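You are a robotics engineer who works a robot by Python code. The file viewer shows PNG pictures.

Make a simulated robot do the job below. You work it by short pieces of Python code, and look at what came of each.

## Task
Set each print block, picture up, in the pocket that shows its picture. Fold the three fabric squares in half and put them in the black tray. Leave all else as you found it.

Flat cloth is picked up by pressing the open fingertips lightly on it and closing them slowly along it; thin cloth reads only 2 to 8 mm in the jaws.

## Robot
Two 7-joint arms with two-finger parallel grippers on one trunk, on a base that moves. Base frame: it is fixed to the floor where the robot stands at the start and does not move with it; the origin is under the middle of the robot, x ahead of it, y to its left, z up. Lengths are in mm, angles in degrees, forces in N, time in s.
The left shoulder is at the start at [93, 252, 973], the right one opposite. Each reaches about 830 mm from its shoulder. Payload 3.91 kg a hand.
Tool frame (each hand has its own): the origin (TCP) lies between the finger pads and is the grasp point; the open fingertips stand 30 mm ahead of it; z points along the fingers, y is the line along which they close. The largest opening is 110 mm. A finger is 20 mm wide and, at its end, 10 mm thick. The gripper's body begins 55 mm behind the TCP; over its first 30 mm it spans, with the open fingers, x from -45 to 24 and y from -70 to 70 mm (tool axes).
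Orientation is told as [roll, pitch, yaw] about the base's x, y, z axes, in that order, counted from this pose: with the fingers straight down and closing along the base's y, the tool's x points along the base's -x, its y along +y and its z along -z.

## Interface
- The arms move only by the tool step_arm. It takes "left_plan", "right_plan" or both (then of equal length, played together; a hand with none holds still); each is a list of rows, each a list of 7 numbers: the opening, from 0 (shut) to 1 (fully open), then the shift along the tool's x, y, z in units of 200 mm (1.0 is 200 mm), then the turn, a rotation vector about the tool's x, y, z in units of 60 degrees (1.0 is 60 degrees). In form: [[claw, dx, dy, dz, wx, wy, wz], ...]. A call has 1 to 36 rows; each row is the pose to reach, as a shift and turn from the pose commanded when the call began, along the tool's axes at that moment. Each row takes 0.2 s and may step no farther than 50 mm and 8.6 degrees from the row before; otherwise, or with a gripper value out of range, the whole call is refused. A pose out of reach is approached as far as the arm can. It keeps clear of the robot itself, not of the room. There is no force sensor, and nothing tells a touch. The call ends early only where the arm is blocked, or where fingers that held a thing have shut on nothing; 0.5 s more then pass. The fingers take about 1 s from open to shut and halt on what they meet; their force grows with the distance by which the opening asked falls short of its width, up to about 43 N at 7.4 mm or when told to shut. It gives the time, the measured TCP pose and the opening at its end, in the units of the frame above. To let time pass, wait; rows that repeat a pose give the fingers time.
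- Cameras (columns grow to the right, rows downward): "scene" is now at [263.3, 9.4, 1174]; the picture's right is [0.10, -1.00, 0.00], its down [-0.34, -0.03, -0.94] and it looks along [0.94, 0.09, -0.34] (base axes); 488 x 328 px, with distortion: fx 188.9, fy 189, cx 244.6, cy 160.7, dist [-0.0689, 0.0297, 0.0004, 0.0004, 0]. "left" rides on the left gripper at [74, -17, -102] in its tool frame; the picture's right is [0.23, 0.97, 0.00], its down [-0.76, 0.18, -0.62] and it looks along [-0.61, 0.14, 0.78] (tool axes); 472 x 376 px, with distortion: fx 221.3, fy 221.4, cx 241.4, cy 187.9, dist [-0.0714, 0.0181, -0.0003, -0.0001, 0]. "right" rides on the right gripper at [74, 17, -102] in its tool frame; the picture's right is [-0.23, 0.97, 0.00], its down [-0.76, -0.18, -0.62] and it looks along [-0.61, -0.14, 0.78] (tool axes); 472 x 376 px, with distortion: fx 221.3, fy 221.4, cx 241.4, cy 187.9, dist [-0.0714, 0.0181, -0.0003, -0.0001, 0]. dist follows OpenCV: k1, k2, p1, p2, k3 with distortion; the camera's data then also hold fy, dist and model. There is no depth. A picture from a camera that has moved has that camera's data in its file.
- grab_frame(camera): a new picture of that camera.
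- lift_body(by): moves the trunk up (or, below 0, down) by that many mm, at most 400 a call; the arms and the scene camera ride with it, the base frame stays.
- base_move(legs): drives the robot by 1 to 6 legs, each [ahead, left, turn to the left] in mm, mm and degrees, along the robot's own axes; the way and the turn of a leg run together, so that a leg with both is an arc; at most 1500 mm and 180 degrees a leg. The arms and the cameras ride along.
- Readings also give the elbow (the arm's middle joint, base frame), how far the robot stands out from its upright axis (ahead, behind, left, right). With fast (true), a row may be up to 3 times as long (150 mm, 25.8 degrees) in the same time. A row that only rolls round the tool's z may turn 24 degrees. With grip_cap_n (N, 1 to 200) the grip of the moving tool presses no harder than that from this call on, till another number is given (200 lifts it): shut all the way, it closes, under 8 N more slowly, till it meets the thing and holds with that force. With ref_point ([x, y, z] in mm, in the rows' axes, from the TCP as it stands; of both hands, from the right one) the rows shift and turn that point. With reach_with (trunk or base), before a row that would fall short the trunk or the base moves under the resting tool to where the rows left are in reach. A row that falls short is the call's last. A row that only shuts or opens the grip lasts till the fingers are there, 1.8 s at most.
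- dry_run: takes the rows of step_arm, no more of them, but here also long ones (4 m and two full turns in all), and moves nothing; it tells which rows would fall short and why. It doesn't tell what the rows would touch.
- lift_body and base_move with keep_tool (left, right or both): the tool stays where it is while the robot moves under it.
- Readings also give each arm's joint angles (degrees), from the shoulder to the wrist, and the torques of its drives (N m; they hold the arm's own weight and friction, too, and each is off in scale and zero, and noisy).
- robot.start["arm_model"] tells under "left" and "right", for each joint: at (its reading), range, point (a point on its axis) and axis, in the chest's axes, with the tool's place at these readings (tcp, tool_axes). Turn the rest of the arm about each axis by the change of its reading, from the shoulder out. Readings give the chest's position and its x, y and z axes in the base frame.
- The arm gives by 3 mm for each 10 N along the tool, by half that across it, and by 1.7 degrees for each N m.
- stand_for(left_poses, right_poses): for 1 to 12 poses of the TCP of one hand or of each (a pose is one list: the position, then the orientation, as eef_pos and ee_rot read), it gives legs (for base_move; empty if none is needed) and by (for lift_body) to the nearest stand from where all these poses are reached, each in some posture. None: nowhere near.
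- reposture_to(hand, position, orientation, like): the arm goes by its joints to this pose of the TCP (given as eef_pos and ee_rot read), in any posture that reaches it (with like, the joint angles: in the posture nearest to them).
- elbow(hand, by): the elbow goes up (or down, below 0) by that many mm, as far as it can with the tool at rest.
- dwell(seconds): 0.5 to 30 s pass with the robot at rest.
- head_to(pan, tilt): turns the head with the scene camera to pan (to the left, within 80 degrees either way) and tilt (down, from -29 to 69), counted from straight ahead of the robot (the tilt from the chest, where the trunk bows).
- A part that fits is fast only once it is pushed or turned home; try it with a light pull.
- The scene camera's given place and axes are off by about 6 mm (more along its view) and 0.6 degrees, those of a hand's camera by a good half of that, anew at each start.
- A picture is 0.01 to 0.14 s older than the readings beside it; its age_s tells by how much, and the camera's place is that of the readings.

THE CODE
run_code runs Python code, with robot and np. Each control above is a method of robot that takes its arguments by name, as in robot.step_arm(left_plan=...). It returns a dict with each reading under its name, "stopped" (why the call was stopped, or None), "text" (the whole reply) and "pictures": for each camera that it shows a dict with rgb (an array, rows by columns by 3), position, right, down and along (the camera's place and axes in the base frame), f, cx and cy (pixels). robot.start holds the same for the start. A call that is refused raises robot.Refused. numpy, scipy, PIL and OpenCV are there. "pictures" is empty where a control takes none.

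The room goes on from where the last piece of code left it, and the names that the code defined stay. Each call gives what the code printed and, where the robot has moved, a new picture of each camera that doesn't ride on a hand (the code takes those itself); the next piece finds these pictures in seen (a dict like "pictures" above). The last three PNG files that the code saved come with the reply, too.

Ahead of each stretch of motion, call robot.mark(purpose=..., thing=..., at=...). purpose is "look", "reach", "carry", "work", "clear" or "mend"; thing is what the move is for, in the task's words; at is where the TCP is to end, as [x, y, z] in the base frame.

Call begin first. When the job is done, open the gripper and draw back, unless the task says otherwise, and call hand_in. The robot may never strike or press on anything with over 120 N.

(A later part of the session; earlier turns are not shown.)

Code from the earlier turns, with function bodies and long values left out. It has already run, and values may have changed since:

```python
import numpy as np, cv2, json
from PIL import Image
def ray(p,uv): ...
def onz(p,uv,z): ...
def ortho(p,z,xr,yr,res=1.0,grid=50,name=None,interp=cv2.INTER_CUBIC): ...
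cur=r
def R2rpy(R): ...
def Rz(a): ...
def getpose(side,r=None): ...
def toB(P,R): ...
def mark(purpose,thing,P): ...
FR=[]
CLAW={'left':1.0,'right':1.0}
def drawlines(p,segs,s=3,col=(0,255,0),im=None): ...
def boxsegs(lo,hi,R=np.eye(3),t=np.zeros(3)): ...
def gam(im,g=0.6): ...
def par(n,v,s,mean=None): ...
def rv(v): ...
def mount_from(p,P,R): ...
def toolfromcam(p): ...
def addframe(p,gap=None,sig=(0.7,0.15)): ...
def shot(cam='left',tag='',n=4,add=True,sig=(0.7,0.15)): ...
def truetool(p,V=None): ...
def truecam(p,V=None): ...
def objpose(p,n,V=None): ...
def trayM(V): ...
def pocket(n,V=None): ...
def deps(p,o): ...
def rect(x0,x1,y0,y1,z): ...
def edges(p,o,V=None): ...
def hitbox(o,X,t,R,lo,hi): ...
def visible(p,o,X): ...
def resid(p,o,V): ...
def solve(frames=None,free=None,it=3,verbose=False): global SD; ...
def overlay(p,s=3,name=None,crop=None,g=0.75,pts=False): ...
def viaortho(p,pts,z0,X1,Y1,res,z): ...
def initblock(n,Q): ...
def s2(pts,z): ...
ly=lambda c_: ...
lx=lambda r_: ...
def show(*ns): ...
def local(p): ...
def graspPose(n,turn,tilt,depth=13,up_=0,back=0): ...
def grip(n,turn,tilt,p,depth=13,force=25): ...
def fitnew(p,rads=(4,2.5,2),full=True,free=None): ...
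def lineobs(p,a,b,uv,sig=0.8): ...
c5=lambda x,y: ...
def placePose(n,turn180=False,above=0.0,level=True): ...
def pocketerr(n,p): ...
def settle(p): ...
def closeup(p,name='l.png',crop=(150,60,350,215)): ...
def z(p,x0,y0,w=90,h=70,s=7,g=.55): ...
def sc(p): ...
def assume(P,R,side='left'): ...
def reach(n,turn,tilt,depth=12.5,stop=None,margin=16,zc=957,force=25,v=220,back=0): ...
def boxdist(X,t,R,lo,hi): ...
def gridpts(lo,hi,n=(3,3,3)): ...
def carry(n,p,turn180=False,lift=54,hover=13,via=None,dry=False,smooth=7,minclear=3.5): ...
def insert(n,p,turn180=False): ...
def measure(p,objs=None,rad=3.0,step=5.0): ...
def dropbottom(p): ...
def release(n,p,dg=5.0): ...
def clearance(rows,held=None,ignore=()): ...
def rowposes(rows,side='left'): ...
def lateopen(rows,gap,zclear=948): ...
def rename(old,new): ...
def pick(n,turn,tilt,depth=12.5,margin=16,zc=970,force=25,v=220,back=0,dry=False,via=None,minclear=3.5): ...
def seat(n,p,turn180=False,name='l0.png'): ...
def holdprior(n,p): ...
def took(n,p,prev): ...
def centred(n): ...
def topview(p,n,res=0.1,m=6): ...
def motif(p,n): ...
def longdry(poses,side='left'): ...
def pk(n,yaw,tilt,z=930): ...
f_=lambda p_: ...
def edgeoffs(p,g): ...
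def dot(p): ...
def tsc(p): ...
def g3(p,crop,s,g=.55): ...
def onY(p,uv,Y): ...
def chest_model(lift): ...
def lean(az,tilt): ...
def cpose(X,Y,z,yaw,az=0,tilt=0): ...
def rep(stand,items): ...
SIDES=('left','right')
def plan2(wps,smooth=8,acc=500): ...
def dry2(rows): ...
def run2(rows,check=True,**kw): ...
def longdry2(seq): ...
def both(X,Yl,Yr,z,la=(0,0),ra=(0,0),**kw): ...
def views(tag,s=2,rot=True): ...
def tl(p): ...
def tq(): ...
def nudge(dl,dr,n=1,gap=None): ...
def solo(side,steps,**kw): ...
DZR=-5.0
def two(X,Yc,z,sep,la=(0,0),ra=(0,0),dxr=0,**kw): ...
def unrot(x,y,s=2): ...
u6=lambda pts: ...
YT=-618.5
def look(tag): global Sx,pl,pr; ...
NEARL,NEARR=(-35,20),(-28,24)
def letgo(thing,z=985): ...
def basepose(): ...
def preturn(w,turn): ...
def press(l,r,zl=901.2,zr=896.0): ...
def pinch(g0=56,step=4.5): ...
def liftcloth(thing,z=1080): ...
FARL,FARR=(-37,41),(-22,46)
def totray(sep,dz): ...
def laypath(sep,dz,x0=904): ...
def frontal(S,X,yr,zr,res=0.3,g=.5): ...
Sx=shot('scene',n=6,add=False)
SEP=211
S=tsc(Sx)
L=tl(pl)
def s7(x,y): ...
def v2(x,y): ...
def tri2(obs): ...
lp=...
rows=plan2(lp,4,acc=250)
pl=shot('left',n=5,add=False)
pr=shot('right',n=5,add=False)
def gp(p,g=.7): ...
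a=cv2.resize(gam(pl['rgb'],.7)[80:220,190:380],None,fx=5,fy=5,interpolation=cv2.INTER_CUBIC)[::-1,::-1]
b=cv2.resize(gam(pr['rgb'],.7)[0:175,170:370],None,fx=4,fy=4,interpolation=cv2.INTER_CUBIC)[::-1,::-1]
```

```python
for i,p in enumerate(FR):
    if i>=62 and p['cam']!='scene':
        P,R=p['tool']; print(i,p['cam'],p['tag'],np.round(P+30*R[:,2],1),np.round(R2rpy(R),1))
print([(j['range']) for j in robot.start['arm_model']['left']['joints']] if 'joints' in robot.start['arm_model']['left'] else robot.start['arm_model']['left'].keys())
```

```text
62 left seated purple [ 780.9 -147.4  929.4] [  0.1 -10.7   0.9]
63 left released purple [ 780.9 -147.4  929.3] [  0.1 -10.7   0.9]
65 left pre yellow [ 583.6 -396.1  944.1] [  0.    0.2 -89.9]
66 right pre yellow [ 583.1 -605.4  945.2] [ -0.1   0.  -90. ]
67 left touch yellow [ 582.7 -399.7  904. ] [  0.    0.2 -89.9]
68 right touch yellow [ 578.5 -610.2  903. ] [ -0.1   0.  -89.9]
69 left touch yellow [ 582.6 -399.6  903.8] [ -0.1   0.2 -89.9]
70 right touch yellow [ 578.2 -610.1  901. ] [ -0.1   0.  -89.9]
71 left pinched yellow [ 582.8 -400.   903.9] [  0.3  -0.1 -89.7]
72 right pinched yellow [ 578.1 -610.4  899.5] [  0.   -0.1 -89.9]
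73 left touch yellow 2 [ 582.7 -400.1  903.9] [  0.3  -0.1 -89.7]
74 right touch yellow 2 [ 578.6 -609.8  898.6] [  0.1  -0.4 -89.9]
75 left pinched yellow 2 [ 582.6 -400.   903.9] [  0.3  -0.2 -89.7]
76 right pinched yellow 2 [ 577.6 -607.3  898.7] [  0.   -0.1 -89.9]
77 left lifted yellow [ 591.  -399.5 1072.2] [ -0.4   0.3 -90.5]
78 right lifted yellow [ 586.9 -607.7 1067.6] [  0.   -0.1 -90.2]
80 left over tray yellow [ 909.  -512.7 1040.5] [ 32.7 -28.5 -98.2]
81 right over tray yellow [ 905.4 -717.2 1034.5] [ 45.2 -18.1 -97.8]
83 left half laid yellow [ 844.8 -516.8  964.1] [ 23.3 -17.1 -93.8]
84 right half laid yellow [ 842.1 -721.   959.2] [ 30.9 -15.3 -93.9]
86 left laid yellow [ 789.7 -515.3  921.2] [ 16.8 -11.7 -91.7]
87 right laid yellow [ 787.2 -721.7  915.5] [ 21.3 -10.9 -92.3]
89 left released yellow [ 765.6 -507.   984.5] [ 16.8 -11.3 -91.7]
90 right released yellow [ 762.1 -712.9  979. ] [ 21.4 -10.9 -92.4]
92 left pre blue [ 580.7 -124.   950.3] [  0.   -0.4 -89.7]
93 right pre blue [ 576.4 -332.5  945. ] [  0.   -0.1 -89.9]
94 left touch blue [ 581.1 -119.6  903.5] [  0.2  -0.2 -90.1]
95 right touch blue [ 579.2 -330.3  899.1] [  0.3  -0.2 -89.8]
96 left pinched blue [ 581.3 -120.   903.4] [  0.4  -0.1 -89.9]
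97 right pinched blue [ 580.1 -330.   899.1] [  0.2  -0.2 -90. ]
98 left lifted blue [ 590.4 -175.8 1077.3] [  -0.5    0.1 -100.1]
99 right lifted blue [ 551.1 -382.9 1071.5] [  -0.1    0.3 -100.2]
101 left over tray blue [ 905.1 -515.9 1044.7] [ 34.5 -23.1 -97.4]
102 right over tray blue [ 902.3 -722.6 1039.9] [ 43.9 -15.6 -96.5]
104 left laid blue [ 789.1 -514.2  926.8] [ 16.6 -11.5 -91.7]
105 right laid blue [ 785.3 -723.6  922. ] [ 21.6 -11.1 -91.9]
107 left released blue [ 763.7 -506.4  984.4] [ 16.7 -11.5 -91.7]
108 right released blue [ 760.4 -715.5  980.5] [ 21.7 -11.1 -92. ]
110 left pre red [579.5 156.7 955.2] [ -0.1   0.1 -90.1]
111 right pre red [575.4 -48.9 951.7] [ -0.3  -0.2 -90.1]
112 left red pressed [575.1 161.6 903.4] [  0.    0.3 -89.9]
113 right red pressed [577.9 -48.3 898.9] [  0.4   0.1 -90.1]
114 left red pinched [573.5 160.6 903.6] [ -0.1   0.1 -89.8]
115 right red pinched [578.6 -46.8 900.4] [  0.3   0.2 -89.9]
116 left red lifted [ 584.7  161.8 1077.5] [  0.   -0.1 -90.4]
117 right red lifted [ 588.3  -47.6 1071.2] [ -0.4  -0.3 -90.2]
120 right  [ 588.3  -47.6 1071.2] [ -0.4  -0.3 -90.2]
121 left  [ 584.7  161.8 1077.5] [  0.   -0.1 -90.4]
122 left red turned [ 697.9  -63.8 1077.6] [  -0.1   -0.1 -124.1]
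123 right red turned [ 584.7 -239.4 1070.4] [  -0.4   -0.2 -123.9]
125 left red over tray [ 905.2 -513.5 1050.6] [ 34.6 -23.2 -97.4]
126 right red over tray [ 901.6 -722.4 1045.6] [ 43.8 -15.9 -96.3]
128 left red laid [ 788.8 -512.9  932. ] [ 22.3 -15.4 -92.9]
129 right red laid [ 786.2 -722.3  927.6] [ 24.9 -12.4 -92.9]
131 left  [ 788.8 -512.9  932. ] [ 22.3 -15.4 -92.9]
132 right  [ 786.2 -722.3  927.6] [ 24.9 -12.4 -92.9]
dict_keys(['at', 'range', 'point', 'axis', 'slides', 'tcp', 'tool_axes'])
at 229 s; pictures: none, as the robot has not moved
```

```python
def cr(i,s=2.2): 
    p=FR[i]; return cv2.resize(gam(p['rgb'],.75)[30:230,40:440],None,fx=s,fy=s,interpolation=cv2.INTER_CUBIC)[::-1,::-1]
Image.fromarray(np.vstack([np.hstack([cr(a),cr(b)]) for a,b in [(75,76),(96,97),(114,115)]])).save('z.png')
Image.fromarray(np.vstack([np.hstack([cr(a),cr(b)]) for a,b in [(86,87),(89,90),(104,105),(107,108)]])).save('y.png')
am=robot.start['arm_model']; print(am['left']['range'],am['right']['range'])
```

```text
[[-66.0, 170.0], [-23.0, 147.0], [-147.0, 147.0], [2.0, 144.0], [-164.0, 164.0], [-115.0, 115.0], [-172.0, 172.0]] [[-66.0, 170.0], [-23.0, 147.0], [-147.0, 147.0], [2.0, 144.0], [-164.0, 164.0], [-115.0, 115.0], [-172.0, 172.0]]
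at 229 s; pictures: z.png, y.png
```

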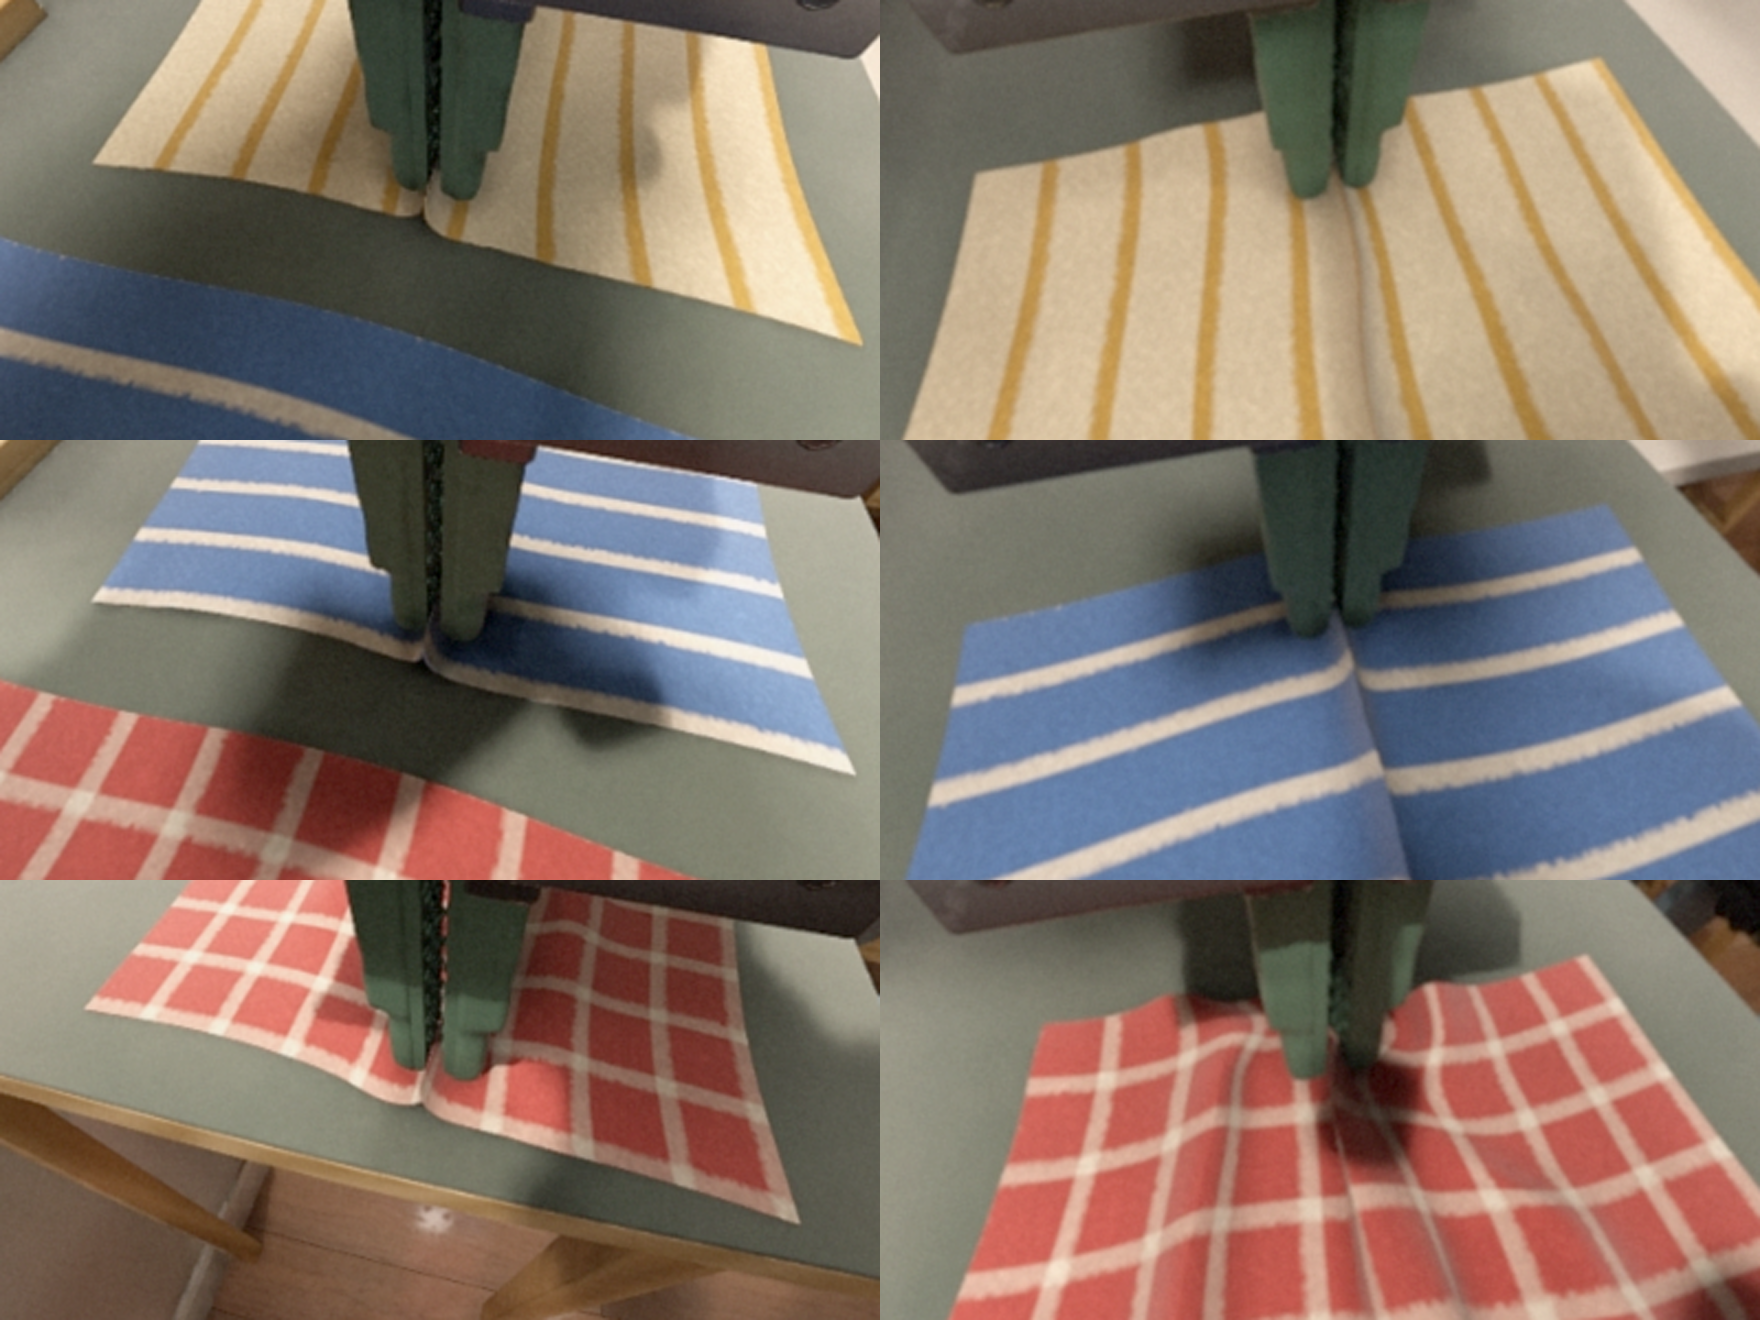

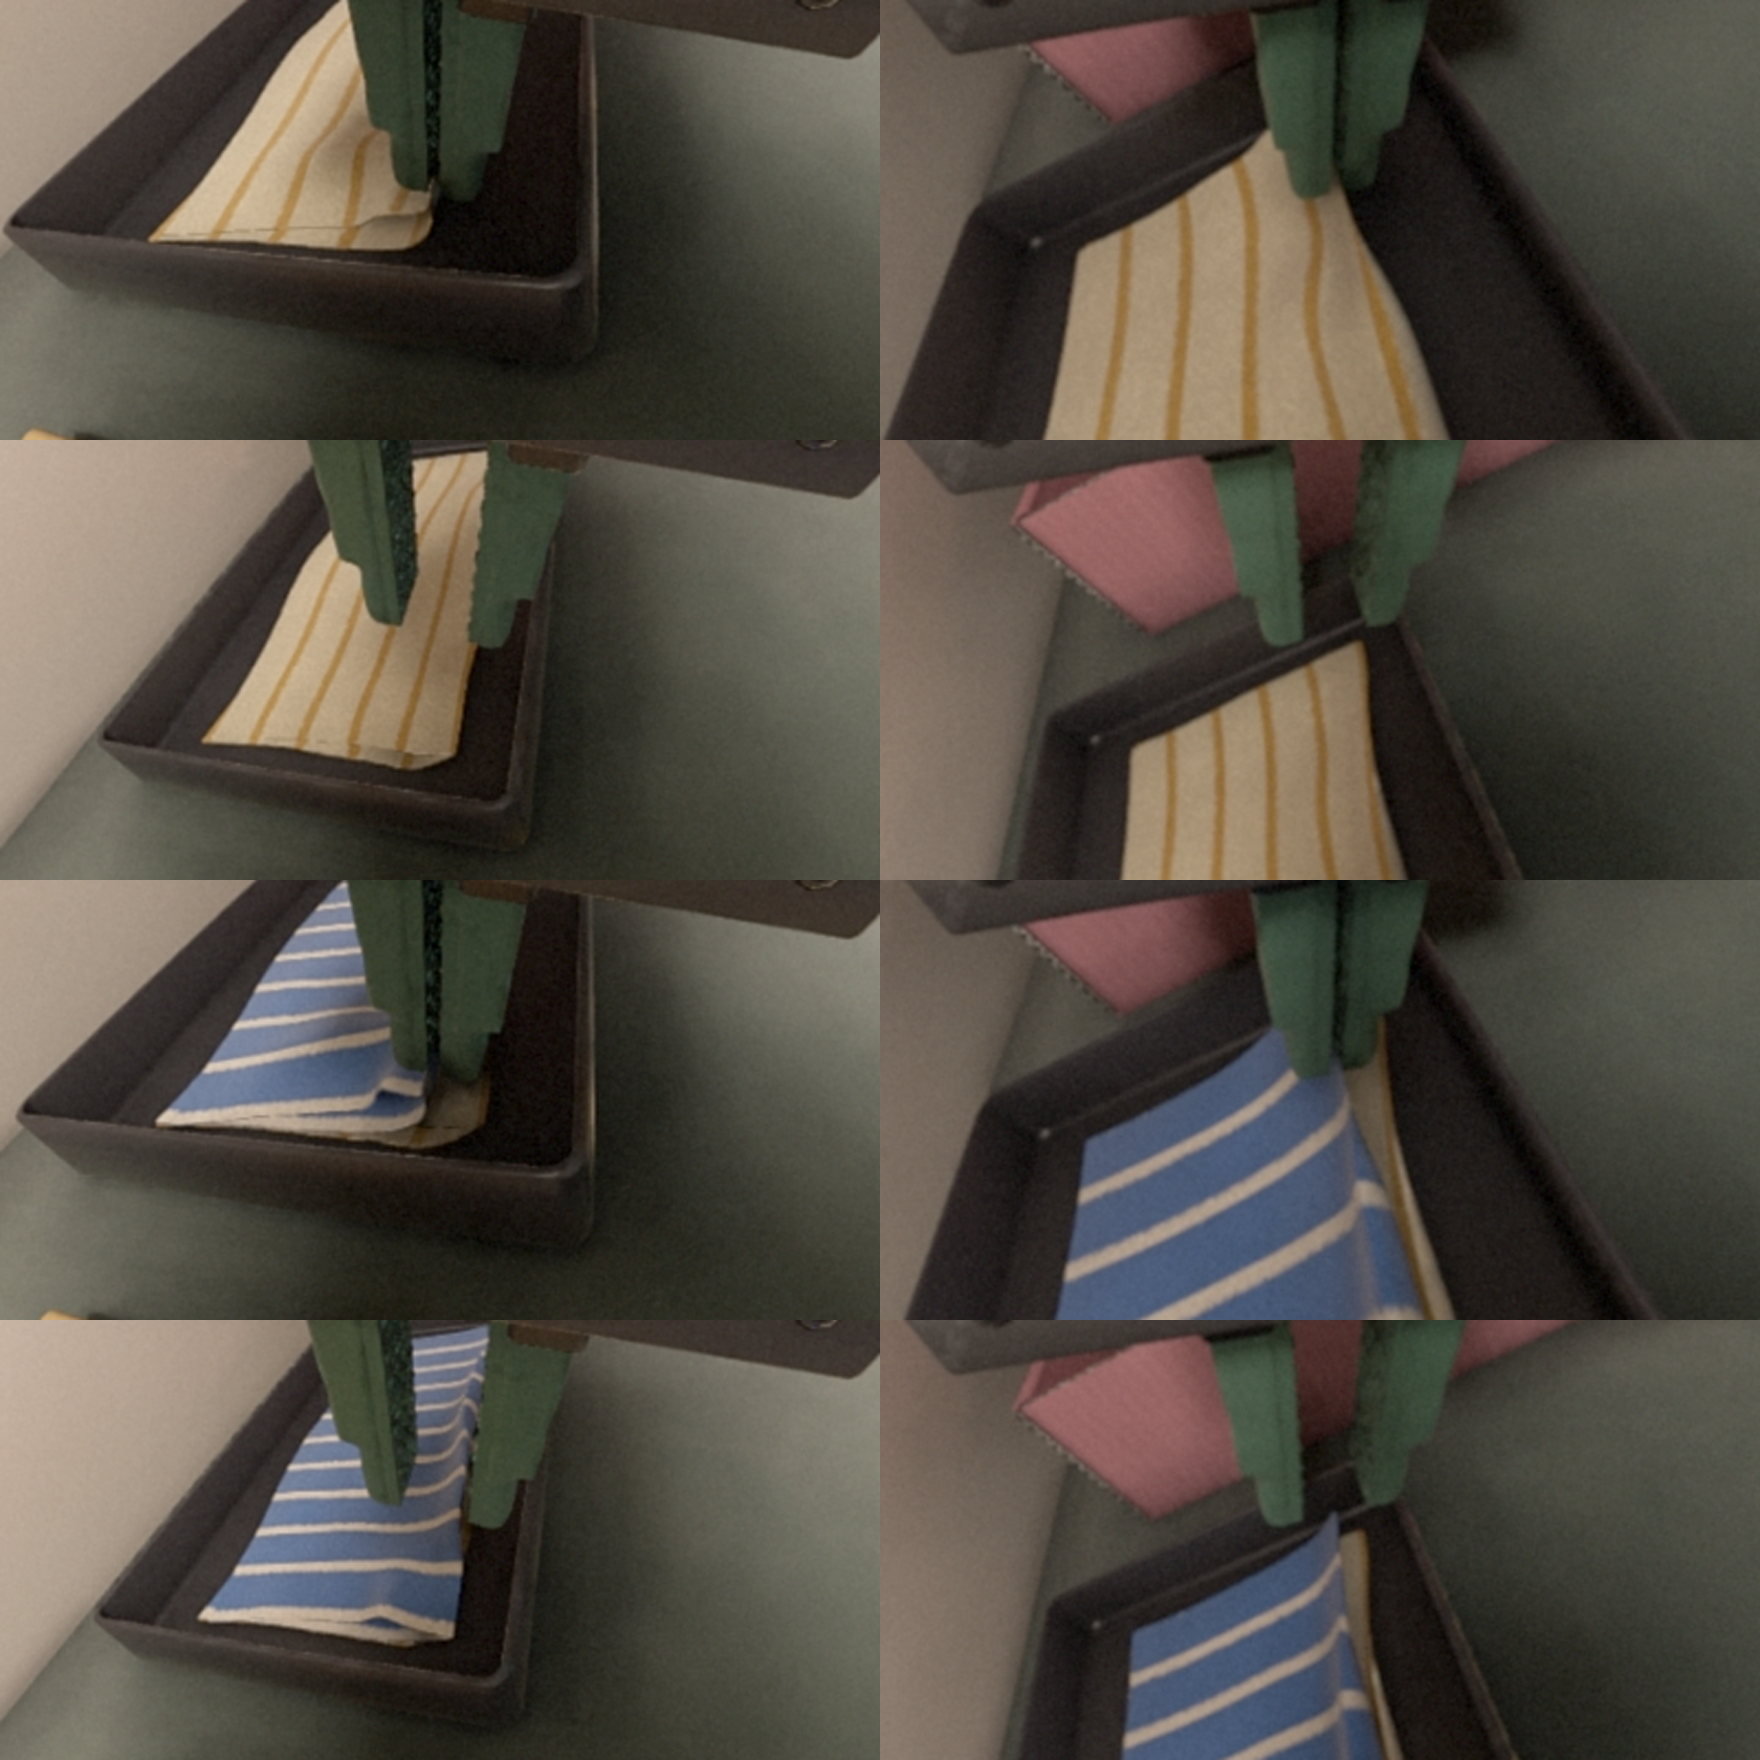

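```python
def twor(X,Yc,z,sep,rot,la=(0,0),ra=(0,0),**kw):
    d=Rz(rot)@np.array([0,sep/2,0])
    return dict(left=cpose(X+d[0],Yc+d[1],z,-90+rot,*la),right=cpose(X-d[0]-2,Yc-d[1],z+DZR,-90+rot,*ra),**kw)
def outpath(Yc):
    return [two(806,YT+1,946,SEP-2,(-36,28),(-28,30),dxr=-3,v=70),two(843,YT+1,978,SEP-3,(-37,32),(-27,35),dxr=-3,v=90),two(868,YT+1,1025,SEP-3,(-37,36),(-24,40),dxr=-3,v=100),two(862,YT+3,1085,SEP-3,(-37,35),(-24,39),dxr=-3,v=120),
      twor(770,(YT+Yc)/2,1088,SEP-2,-3,(-35,22),(-22,24),v=160),twor(705,Yc,1070,SEP-2,-7,(-25,14),(-15,14),v=140),twor(703,Yc,1025,SEP-2,-7,(-25,16),(-15,16),v=70)]
def tablelay(Yc):
    return [twor(690,Yc,1000,SEP-2,-7,(-25,18),(-15,18),v=60),twor(645,Yc,952,SEP-2,-7,(-20,20),(-12,20),v=70),twor(610,Yc,924,SEP-2,-7,(-15,20),(-10,20),v=70),twor(597,Yc,915,SEP-2,-7,(-15,20),(-10,20),v=40)]
for Yc in (-420,-450,-480):
    seq=outpath(Yc)+tablelay(Yc)
    seq+=[dict(left=cpose(712,Yc+85,940,-14),right=cpose(660,Yc-135,935,-104)),dict(left=cpose(712,Yc+85,903,-14),right=cpose(660,Yc-135,898,-104)),
          dict(left=cpose(600,Yc+85,1000,-14),right=cpose(570,Yc-120,995,-97)),dict(left=cpose(465,Yc+80,912,0),right=cpose(480,Yc-110,907,-90)),two(570,Yc,940,210),two(570,Yc,903,210)]
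    print(Yc,longdry2(seq))
print(cur['text'][-900:])
```

```text
-420 every row is in reach
-450 every row is in reach
-480 every row is in reach
t_ee_rot: [22.3, -15.4, -80.7]
left_finger_gap: 2.0
left_joint angles: [107.8, -7.5, -100.5, 55.9, 69.9, -66.1, 8.2]
left_joint torques: [22.46, 0.67, 7.93, -1.1, -0.36, 0.24, -0.04]
left_elbow: [700.1, -3.1, 1177.9]
right_eef_pos: [907.7, -536.1, 954.2]
right_ee_rot: [24.9, -12.4, -80.7]
right_finger_gap: 2.2
right_joint angles: [104.7, 30.9, -94.0, 59.4, -105.8, 58.1, -83.6]
right_joint torques: [21.87, -0.42, 6.75, 0.31, -0.2, -0.38, -0.16]
right_elbow: [520.0, -551.9, 1166.2]
left joints allow a turn about the tool's z of: [180.0, -170.0]
right joints allow a turn about the tool's z of: [260.0, -90.0]
trunk travel left (down, up): [-454.0, 61.0]
robot x, y, heading: [293.6, -76.0, -15.6]
stands out: [740.0, 280.0, 310.0, 470.0]
chest position: [319.7, -84.1, 1203.2]
chest axes: [[0.9052, -0.2512, -0.3427], [0.2674, 0.9636, 0.0], [0.3302, -0.0917, 0.9394]]
head pan, tilt: [30.0, 45.1]
at 229 s; pictures: scene
```

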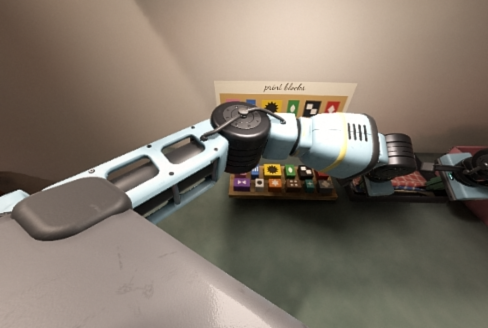

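```python
YC=-440
w=outpath(YC); rows=plan2(w,8,acc=250); print(len(rows['left']))
mark('mend','red fabric square',tablelay(YC)[-1]['left'][0]); run2(rows)
pl,pr=views('red out'); Sx=shot('scene',n=3,add=False); Image.fromarray(g3(Sx,(270,110,488,290),6,.7)).save('s.png')
```

```text
22
left t 233.9 tip [ 716.  -336.1 1024.4] rpy [ 15.5  -5.  -97.9] gap 2.0 q [120.5, 18.8, -95.1, 103.9, 82.9, -85.2, 16.1] elbow [ 748.  -14. 1252.] chest [319.8, -84.2, 1203.2]
right t 233.9 tip [ 687.5 -542.9 1019.1] rpy [ 16.   -2.1 -97.2] gap 2.2 q [115.4, 38.3, -91.3, 99.6, -97.6, 80.5, -48.6] elbow [ 356. -673. 1221.] chest [319.8, -84.2, 1203.2]
at 235 s; pictures: scene, v.png, s.png
```

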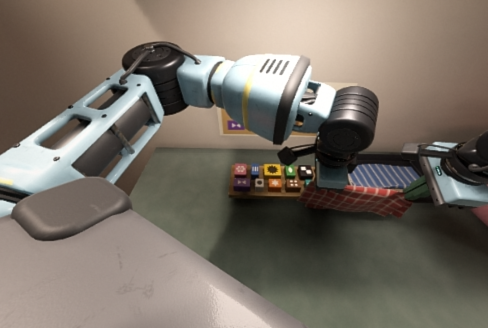

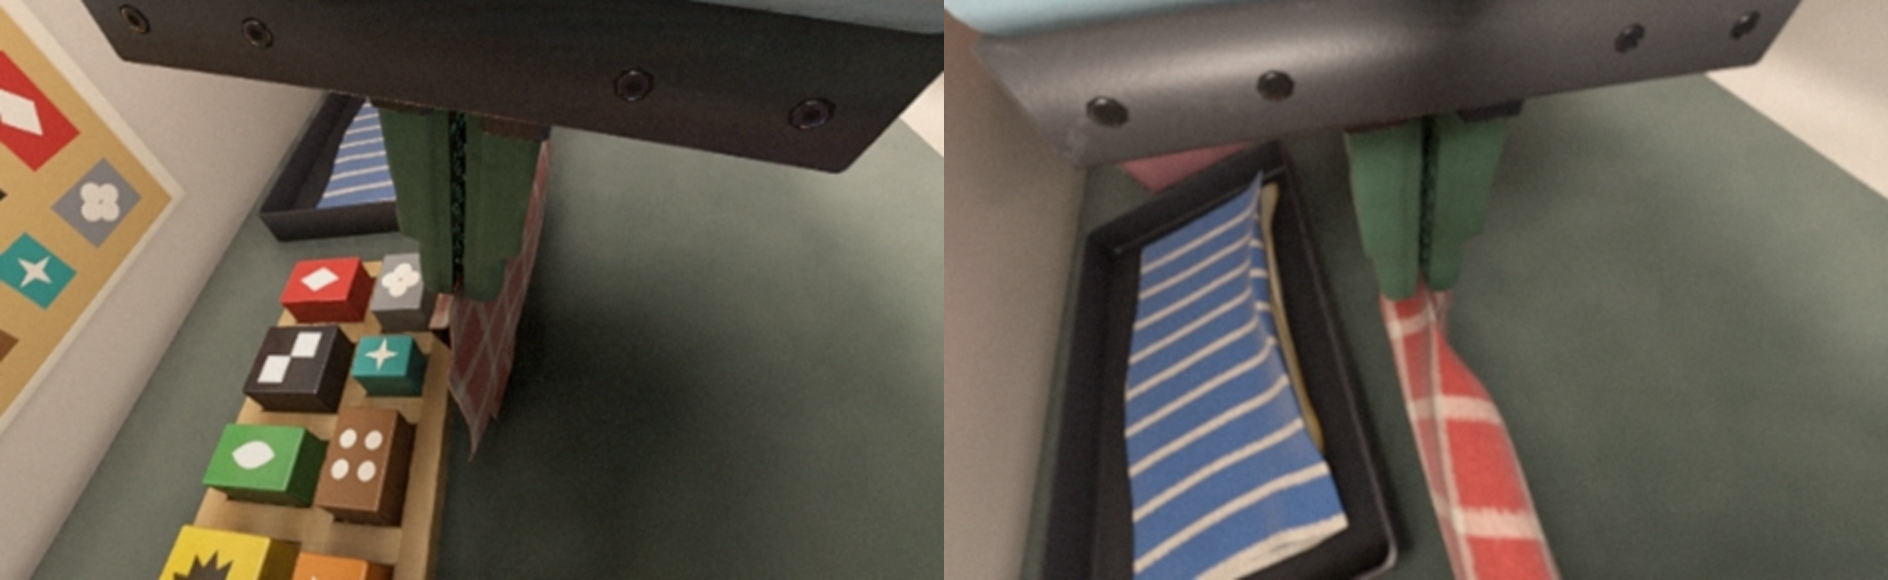

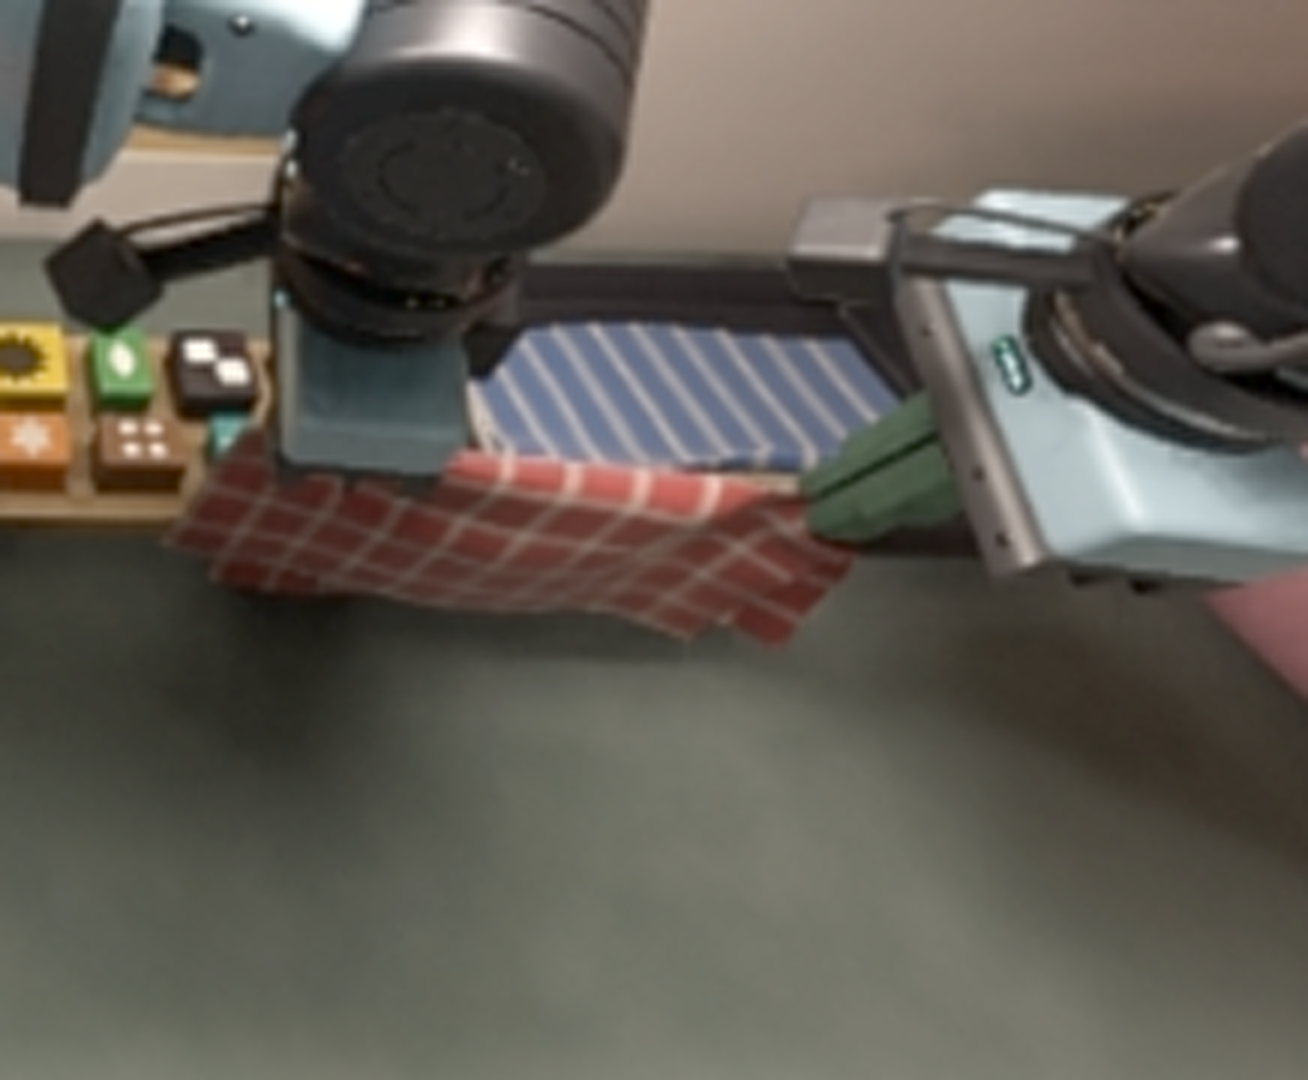

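```python
rows=plan2(tablelay(YC),4,acc=250); print(len(rows['left'])); run2(rows)
pl,pr=views('red on table'); Sx=shot('scene',n=3,add=False); Image.fromarray(g3(Sx,(270,150,488,328),6,.7)).save('s.png')
a=ortho(gp(tl(pl)),905,(540,760),(-480,-280),0.25,50); b=ortho(gp(pr),900,(540,760),(-620,-420),0.25,50)
Image.fromarray(np.hstack([a,b])).save('o.png')
```

```text
13
left t 238.0 tip [ 610.  -336.   915.1] rpy [ 19.8  -3.  -97.5] gap 2.0 q [112.2, 6.0, -105.5, 113.1, 68.6, -85.4, 41.1] elbow [ 726.  -85. 1203.] chest [319.3, -83.9, 1204.2]
right t 238.0 tip [ 582.7 -544.1  909.8] rpy [ 19.9  -1.3 -97.4] gap 2.2 q [104.1, 55.3, -98.6, 123.2, -117.0, 69.0, -37.1] elbow [ 263. -707. 1171.] chest [319.3, -83.9, 1204.2]
at 238 s; pictures: scene, v.png, s.png, o.png
```

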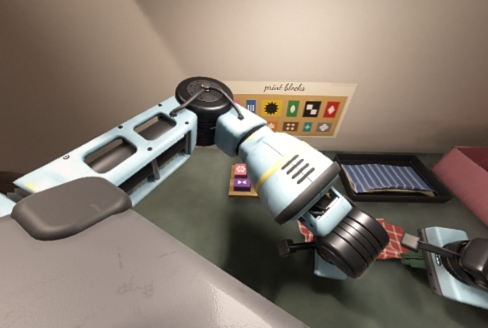

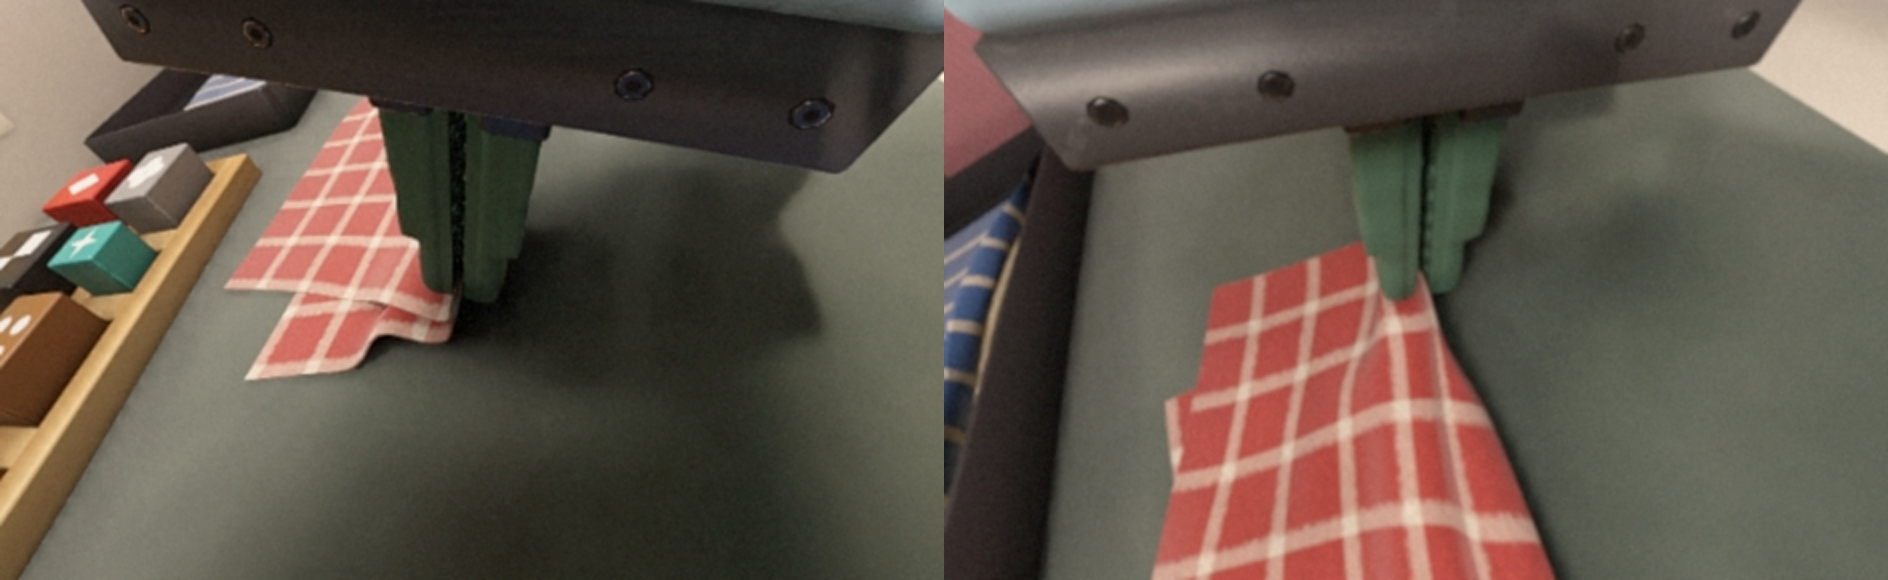

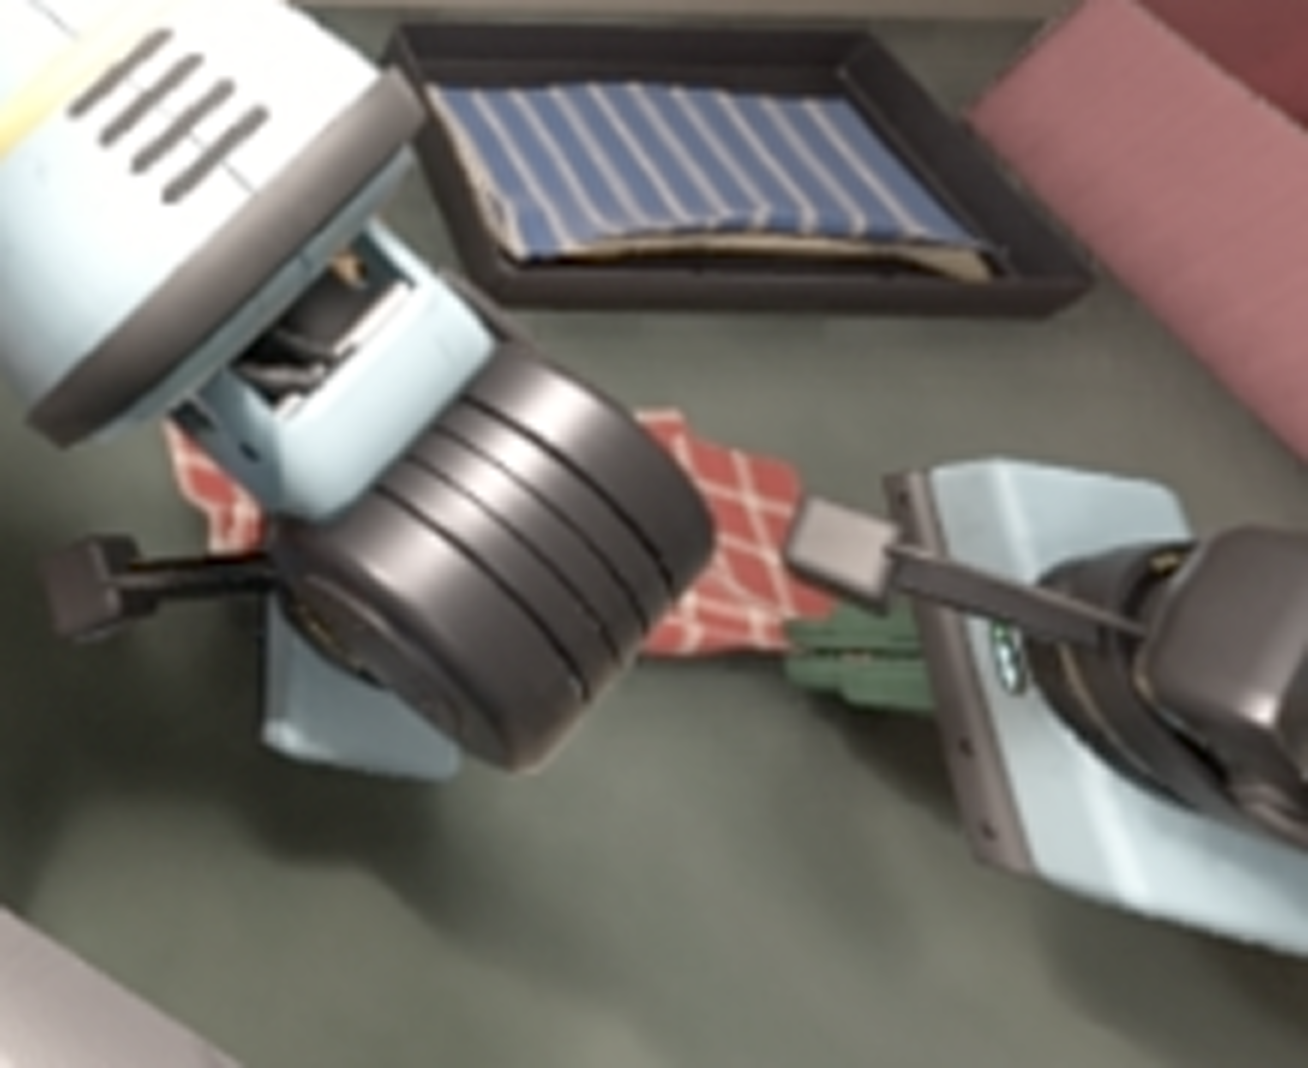

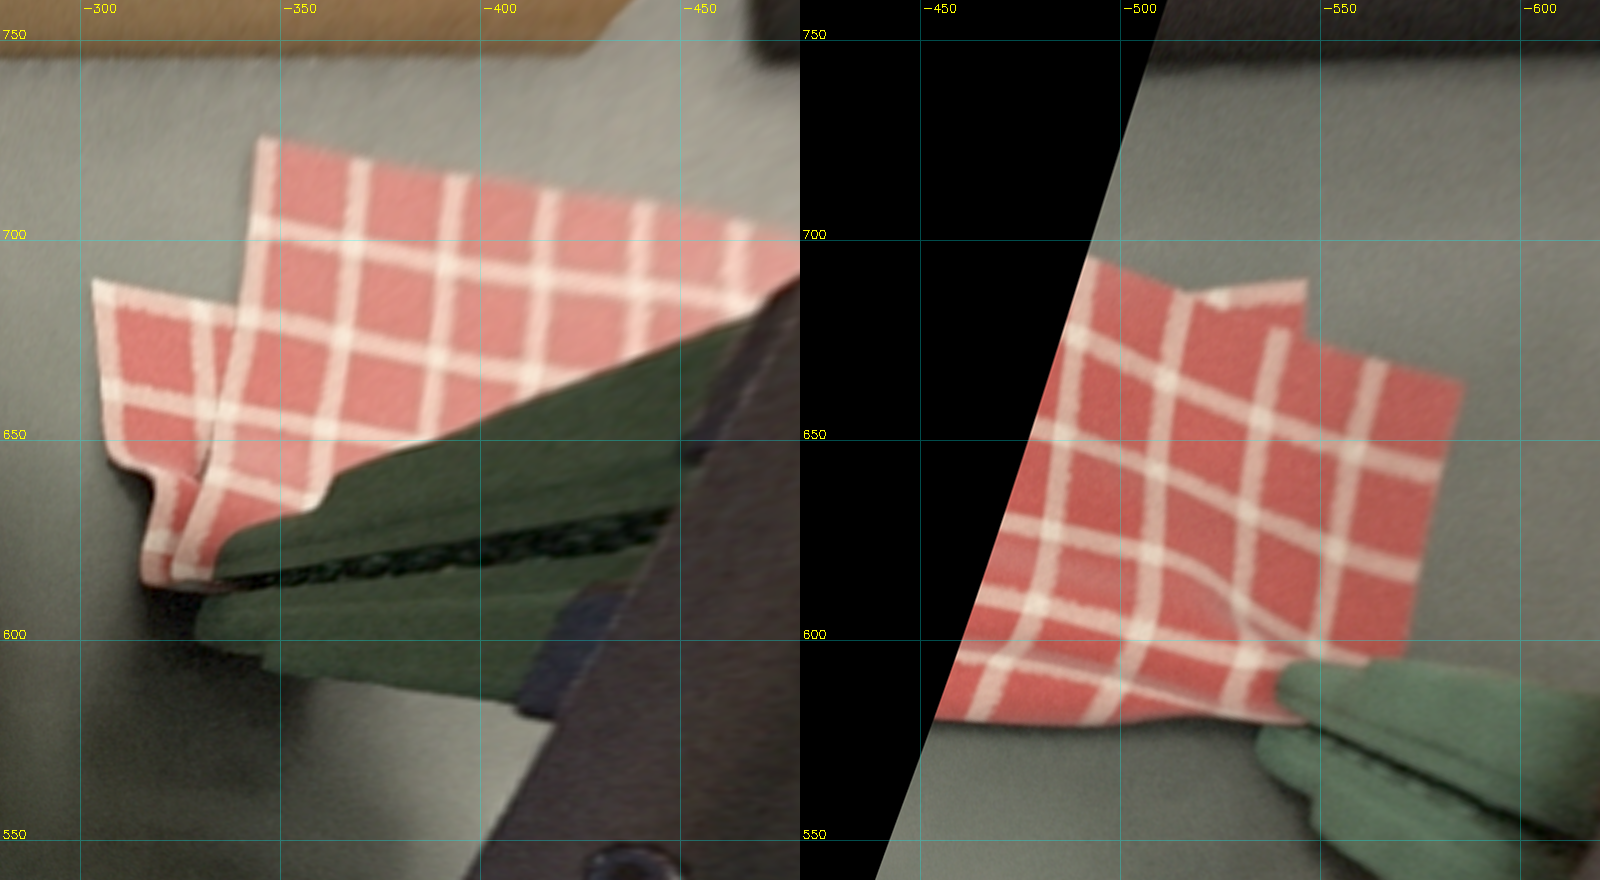

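```python
CL=np.array([726.,-345]); eL=np.array([-0.19,-0.982]); nL=np.array([-0.982,0.19])
pL=CL+35*eL+13*nL; pL2=CL+56*eL+13*nL
CR=np.array([665+3.3,-586.]); eR=np.array([-0.975,0.223]); nR=np.array([0.223,0.975])
pR=CR+33*eR+3*nR
print(pL,pL2,pR,np.linalg.norm(pL2-pR))
seq=[dict(left=cpose(*pL,945,-11),right=cpose(*pR,940,-103)),dict(left=cpose(*pL,903,-11),right=cpose(*pR,898,-103)),dict(left=cpose(*pL2,903,-11),right=cpose(*pR,898,-103)),
     dict(left=cpose(600,-385,1000,-6),right=cpose(575,-565,970,-97)),dict(left=cpose(475,-362,912,0),right=cpose(492,-543,907,-90))]
print(longdry2(seq))
```

```text
[ 706.58 -376.9 ] [ 702.59 -397.52] [ 636.79 -575.72] 189.95457782322597
every row is in reach
at 238 s; pictures: scene
```

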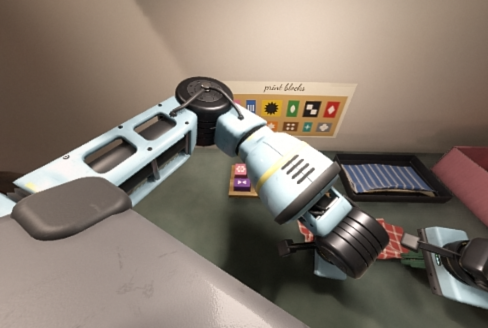

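```python
Pl,Rl=getpose('left'); Pr,Rr=getpose('right')
for s in SIDES: CLAW[s]=18/110
w=[dict(left=(Pl+[-3,0,2],Rl),right=(Pr+[-3,0,2],Rr),v=15),dict(left=(Pl+[-8,0,22],Rl),right=(Pr+[-8,0,22],Rr),v=50),dict(left=(Pl+[-8,0,45],Rl),right=(Pr+[-8,0,42],Rr),v=110),
   dict(left=cpose(*pL,950,-11),right=cpose(*pR,945,-103),v=230,gap=44)]
rows=plan2(w,3)
for s in SIDES: rows[s]=[[18/110,0,0,0,0,0,0]]+rows[s]
print(len(rows['left']))
mark('mend','red fabric square',cpose(*pL,903,-11)[0]); run2(rows)
pl,pr=views('pre corners'); Sx=shot('scene',n=3,add=False); Image.fromarray(g3(Sx,(270,150,488,328),6,.7)).save('s.png')
a=ortho(gp(tl(pl)),904.5,(540,760),(-500,-280),0.25,50); b=ortho(gp(pr),899.5,(540,760),(-620,-420),0.25,50)
Image.fromarray(np.hstack([a,b])).save('o.png')
```

```text
18
left t 246.8 tip [ 706.4 -377.7  949.8] rpy [ -0.   -0.1 -10.7] gap 44.0 q [107.5, 9.0, -90.9, 82.1, 87.5, -88.4, 90.1] elbow [ 734.  -71. 1180.] chest [320.0, -84.1, 1202.8]
right t 246.8 tip [ 636.5 -575.3  945.5] rpy [   0.3    0.  -102.8] gap 44.2 q [110.4, 40.4, -95.5, 93.5, -90.3, 84.4, -51.8] elbow [ 346. -679. 1194.] chest [320.0, -84.1, 1202.8]
at 247 s; pictures: scene, v.png, s.png, o.png
```

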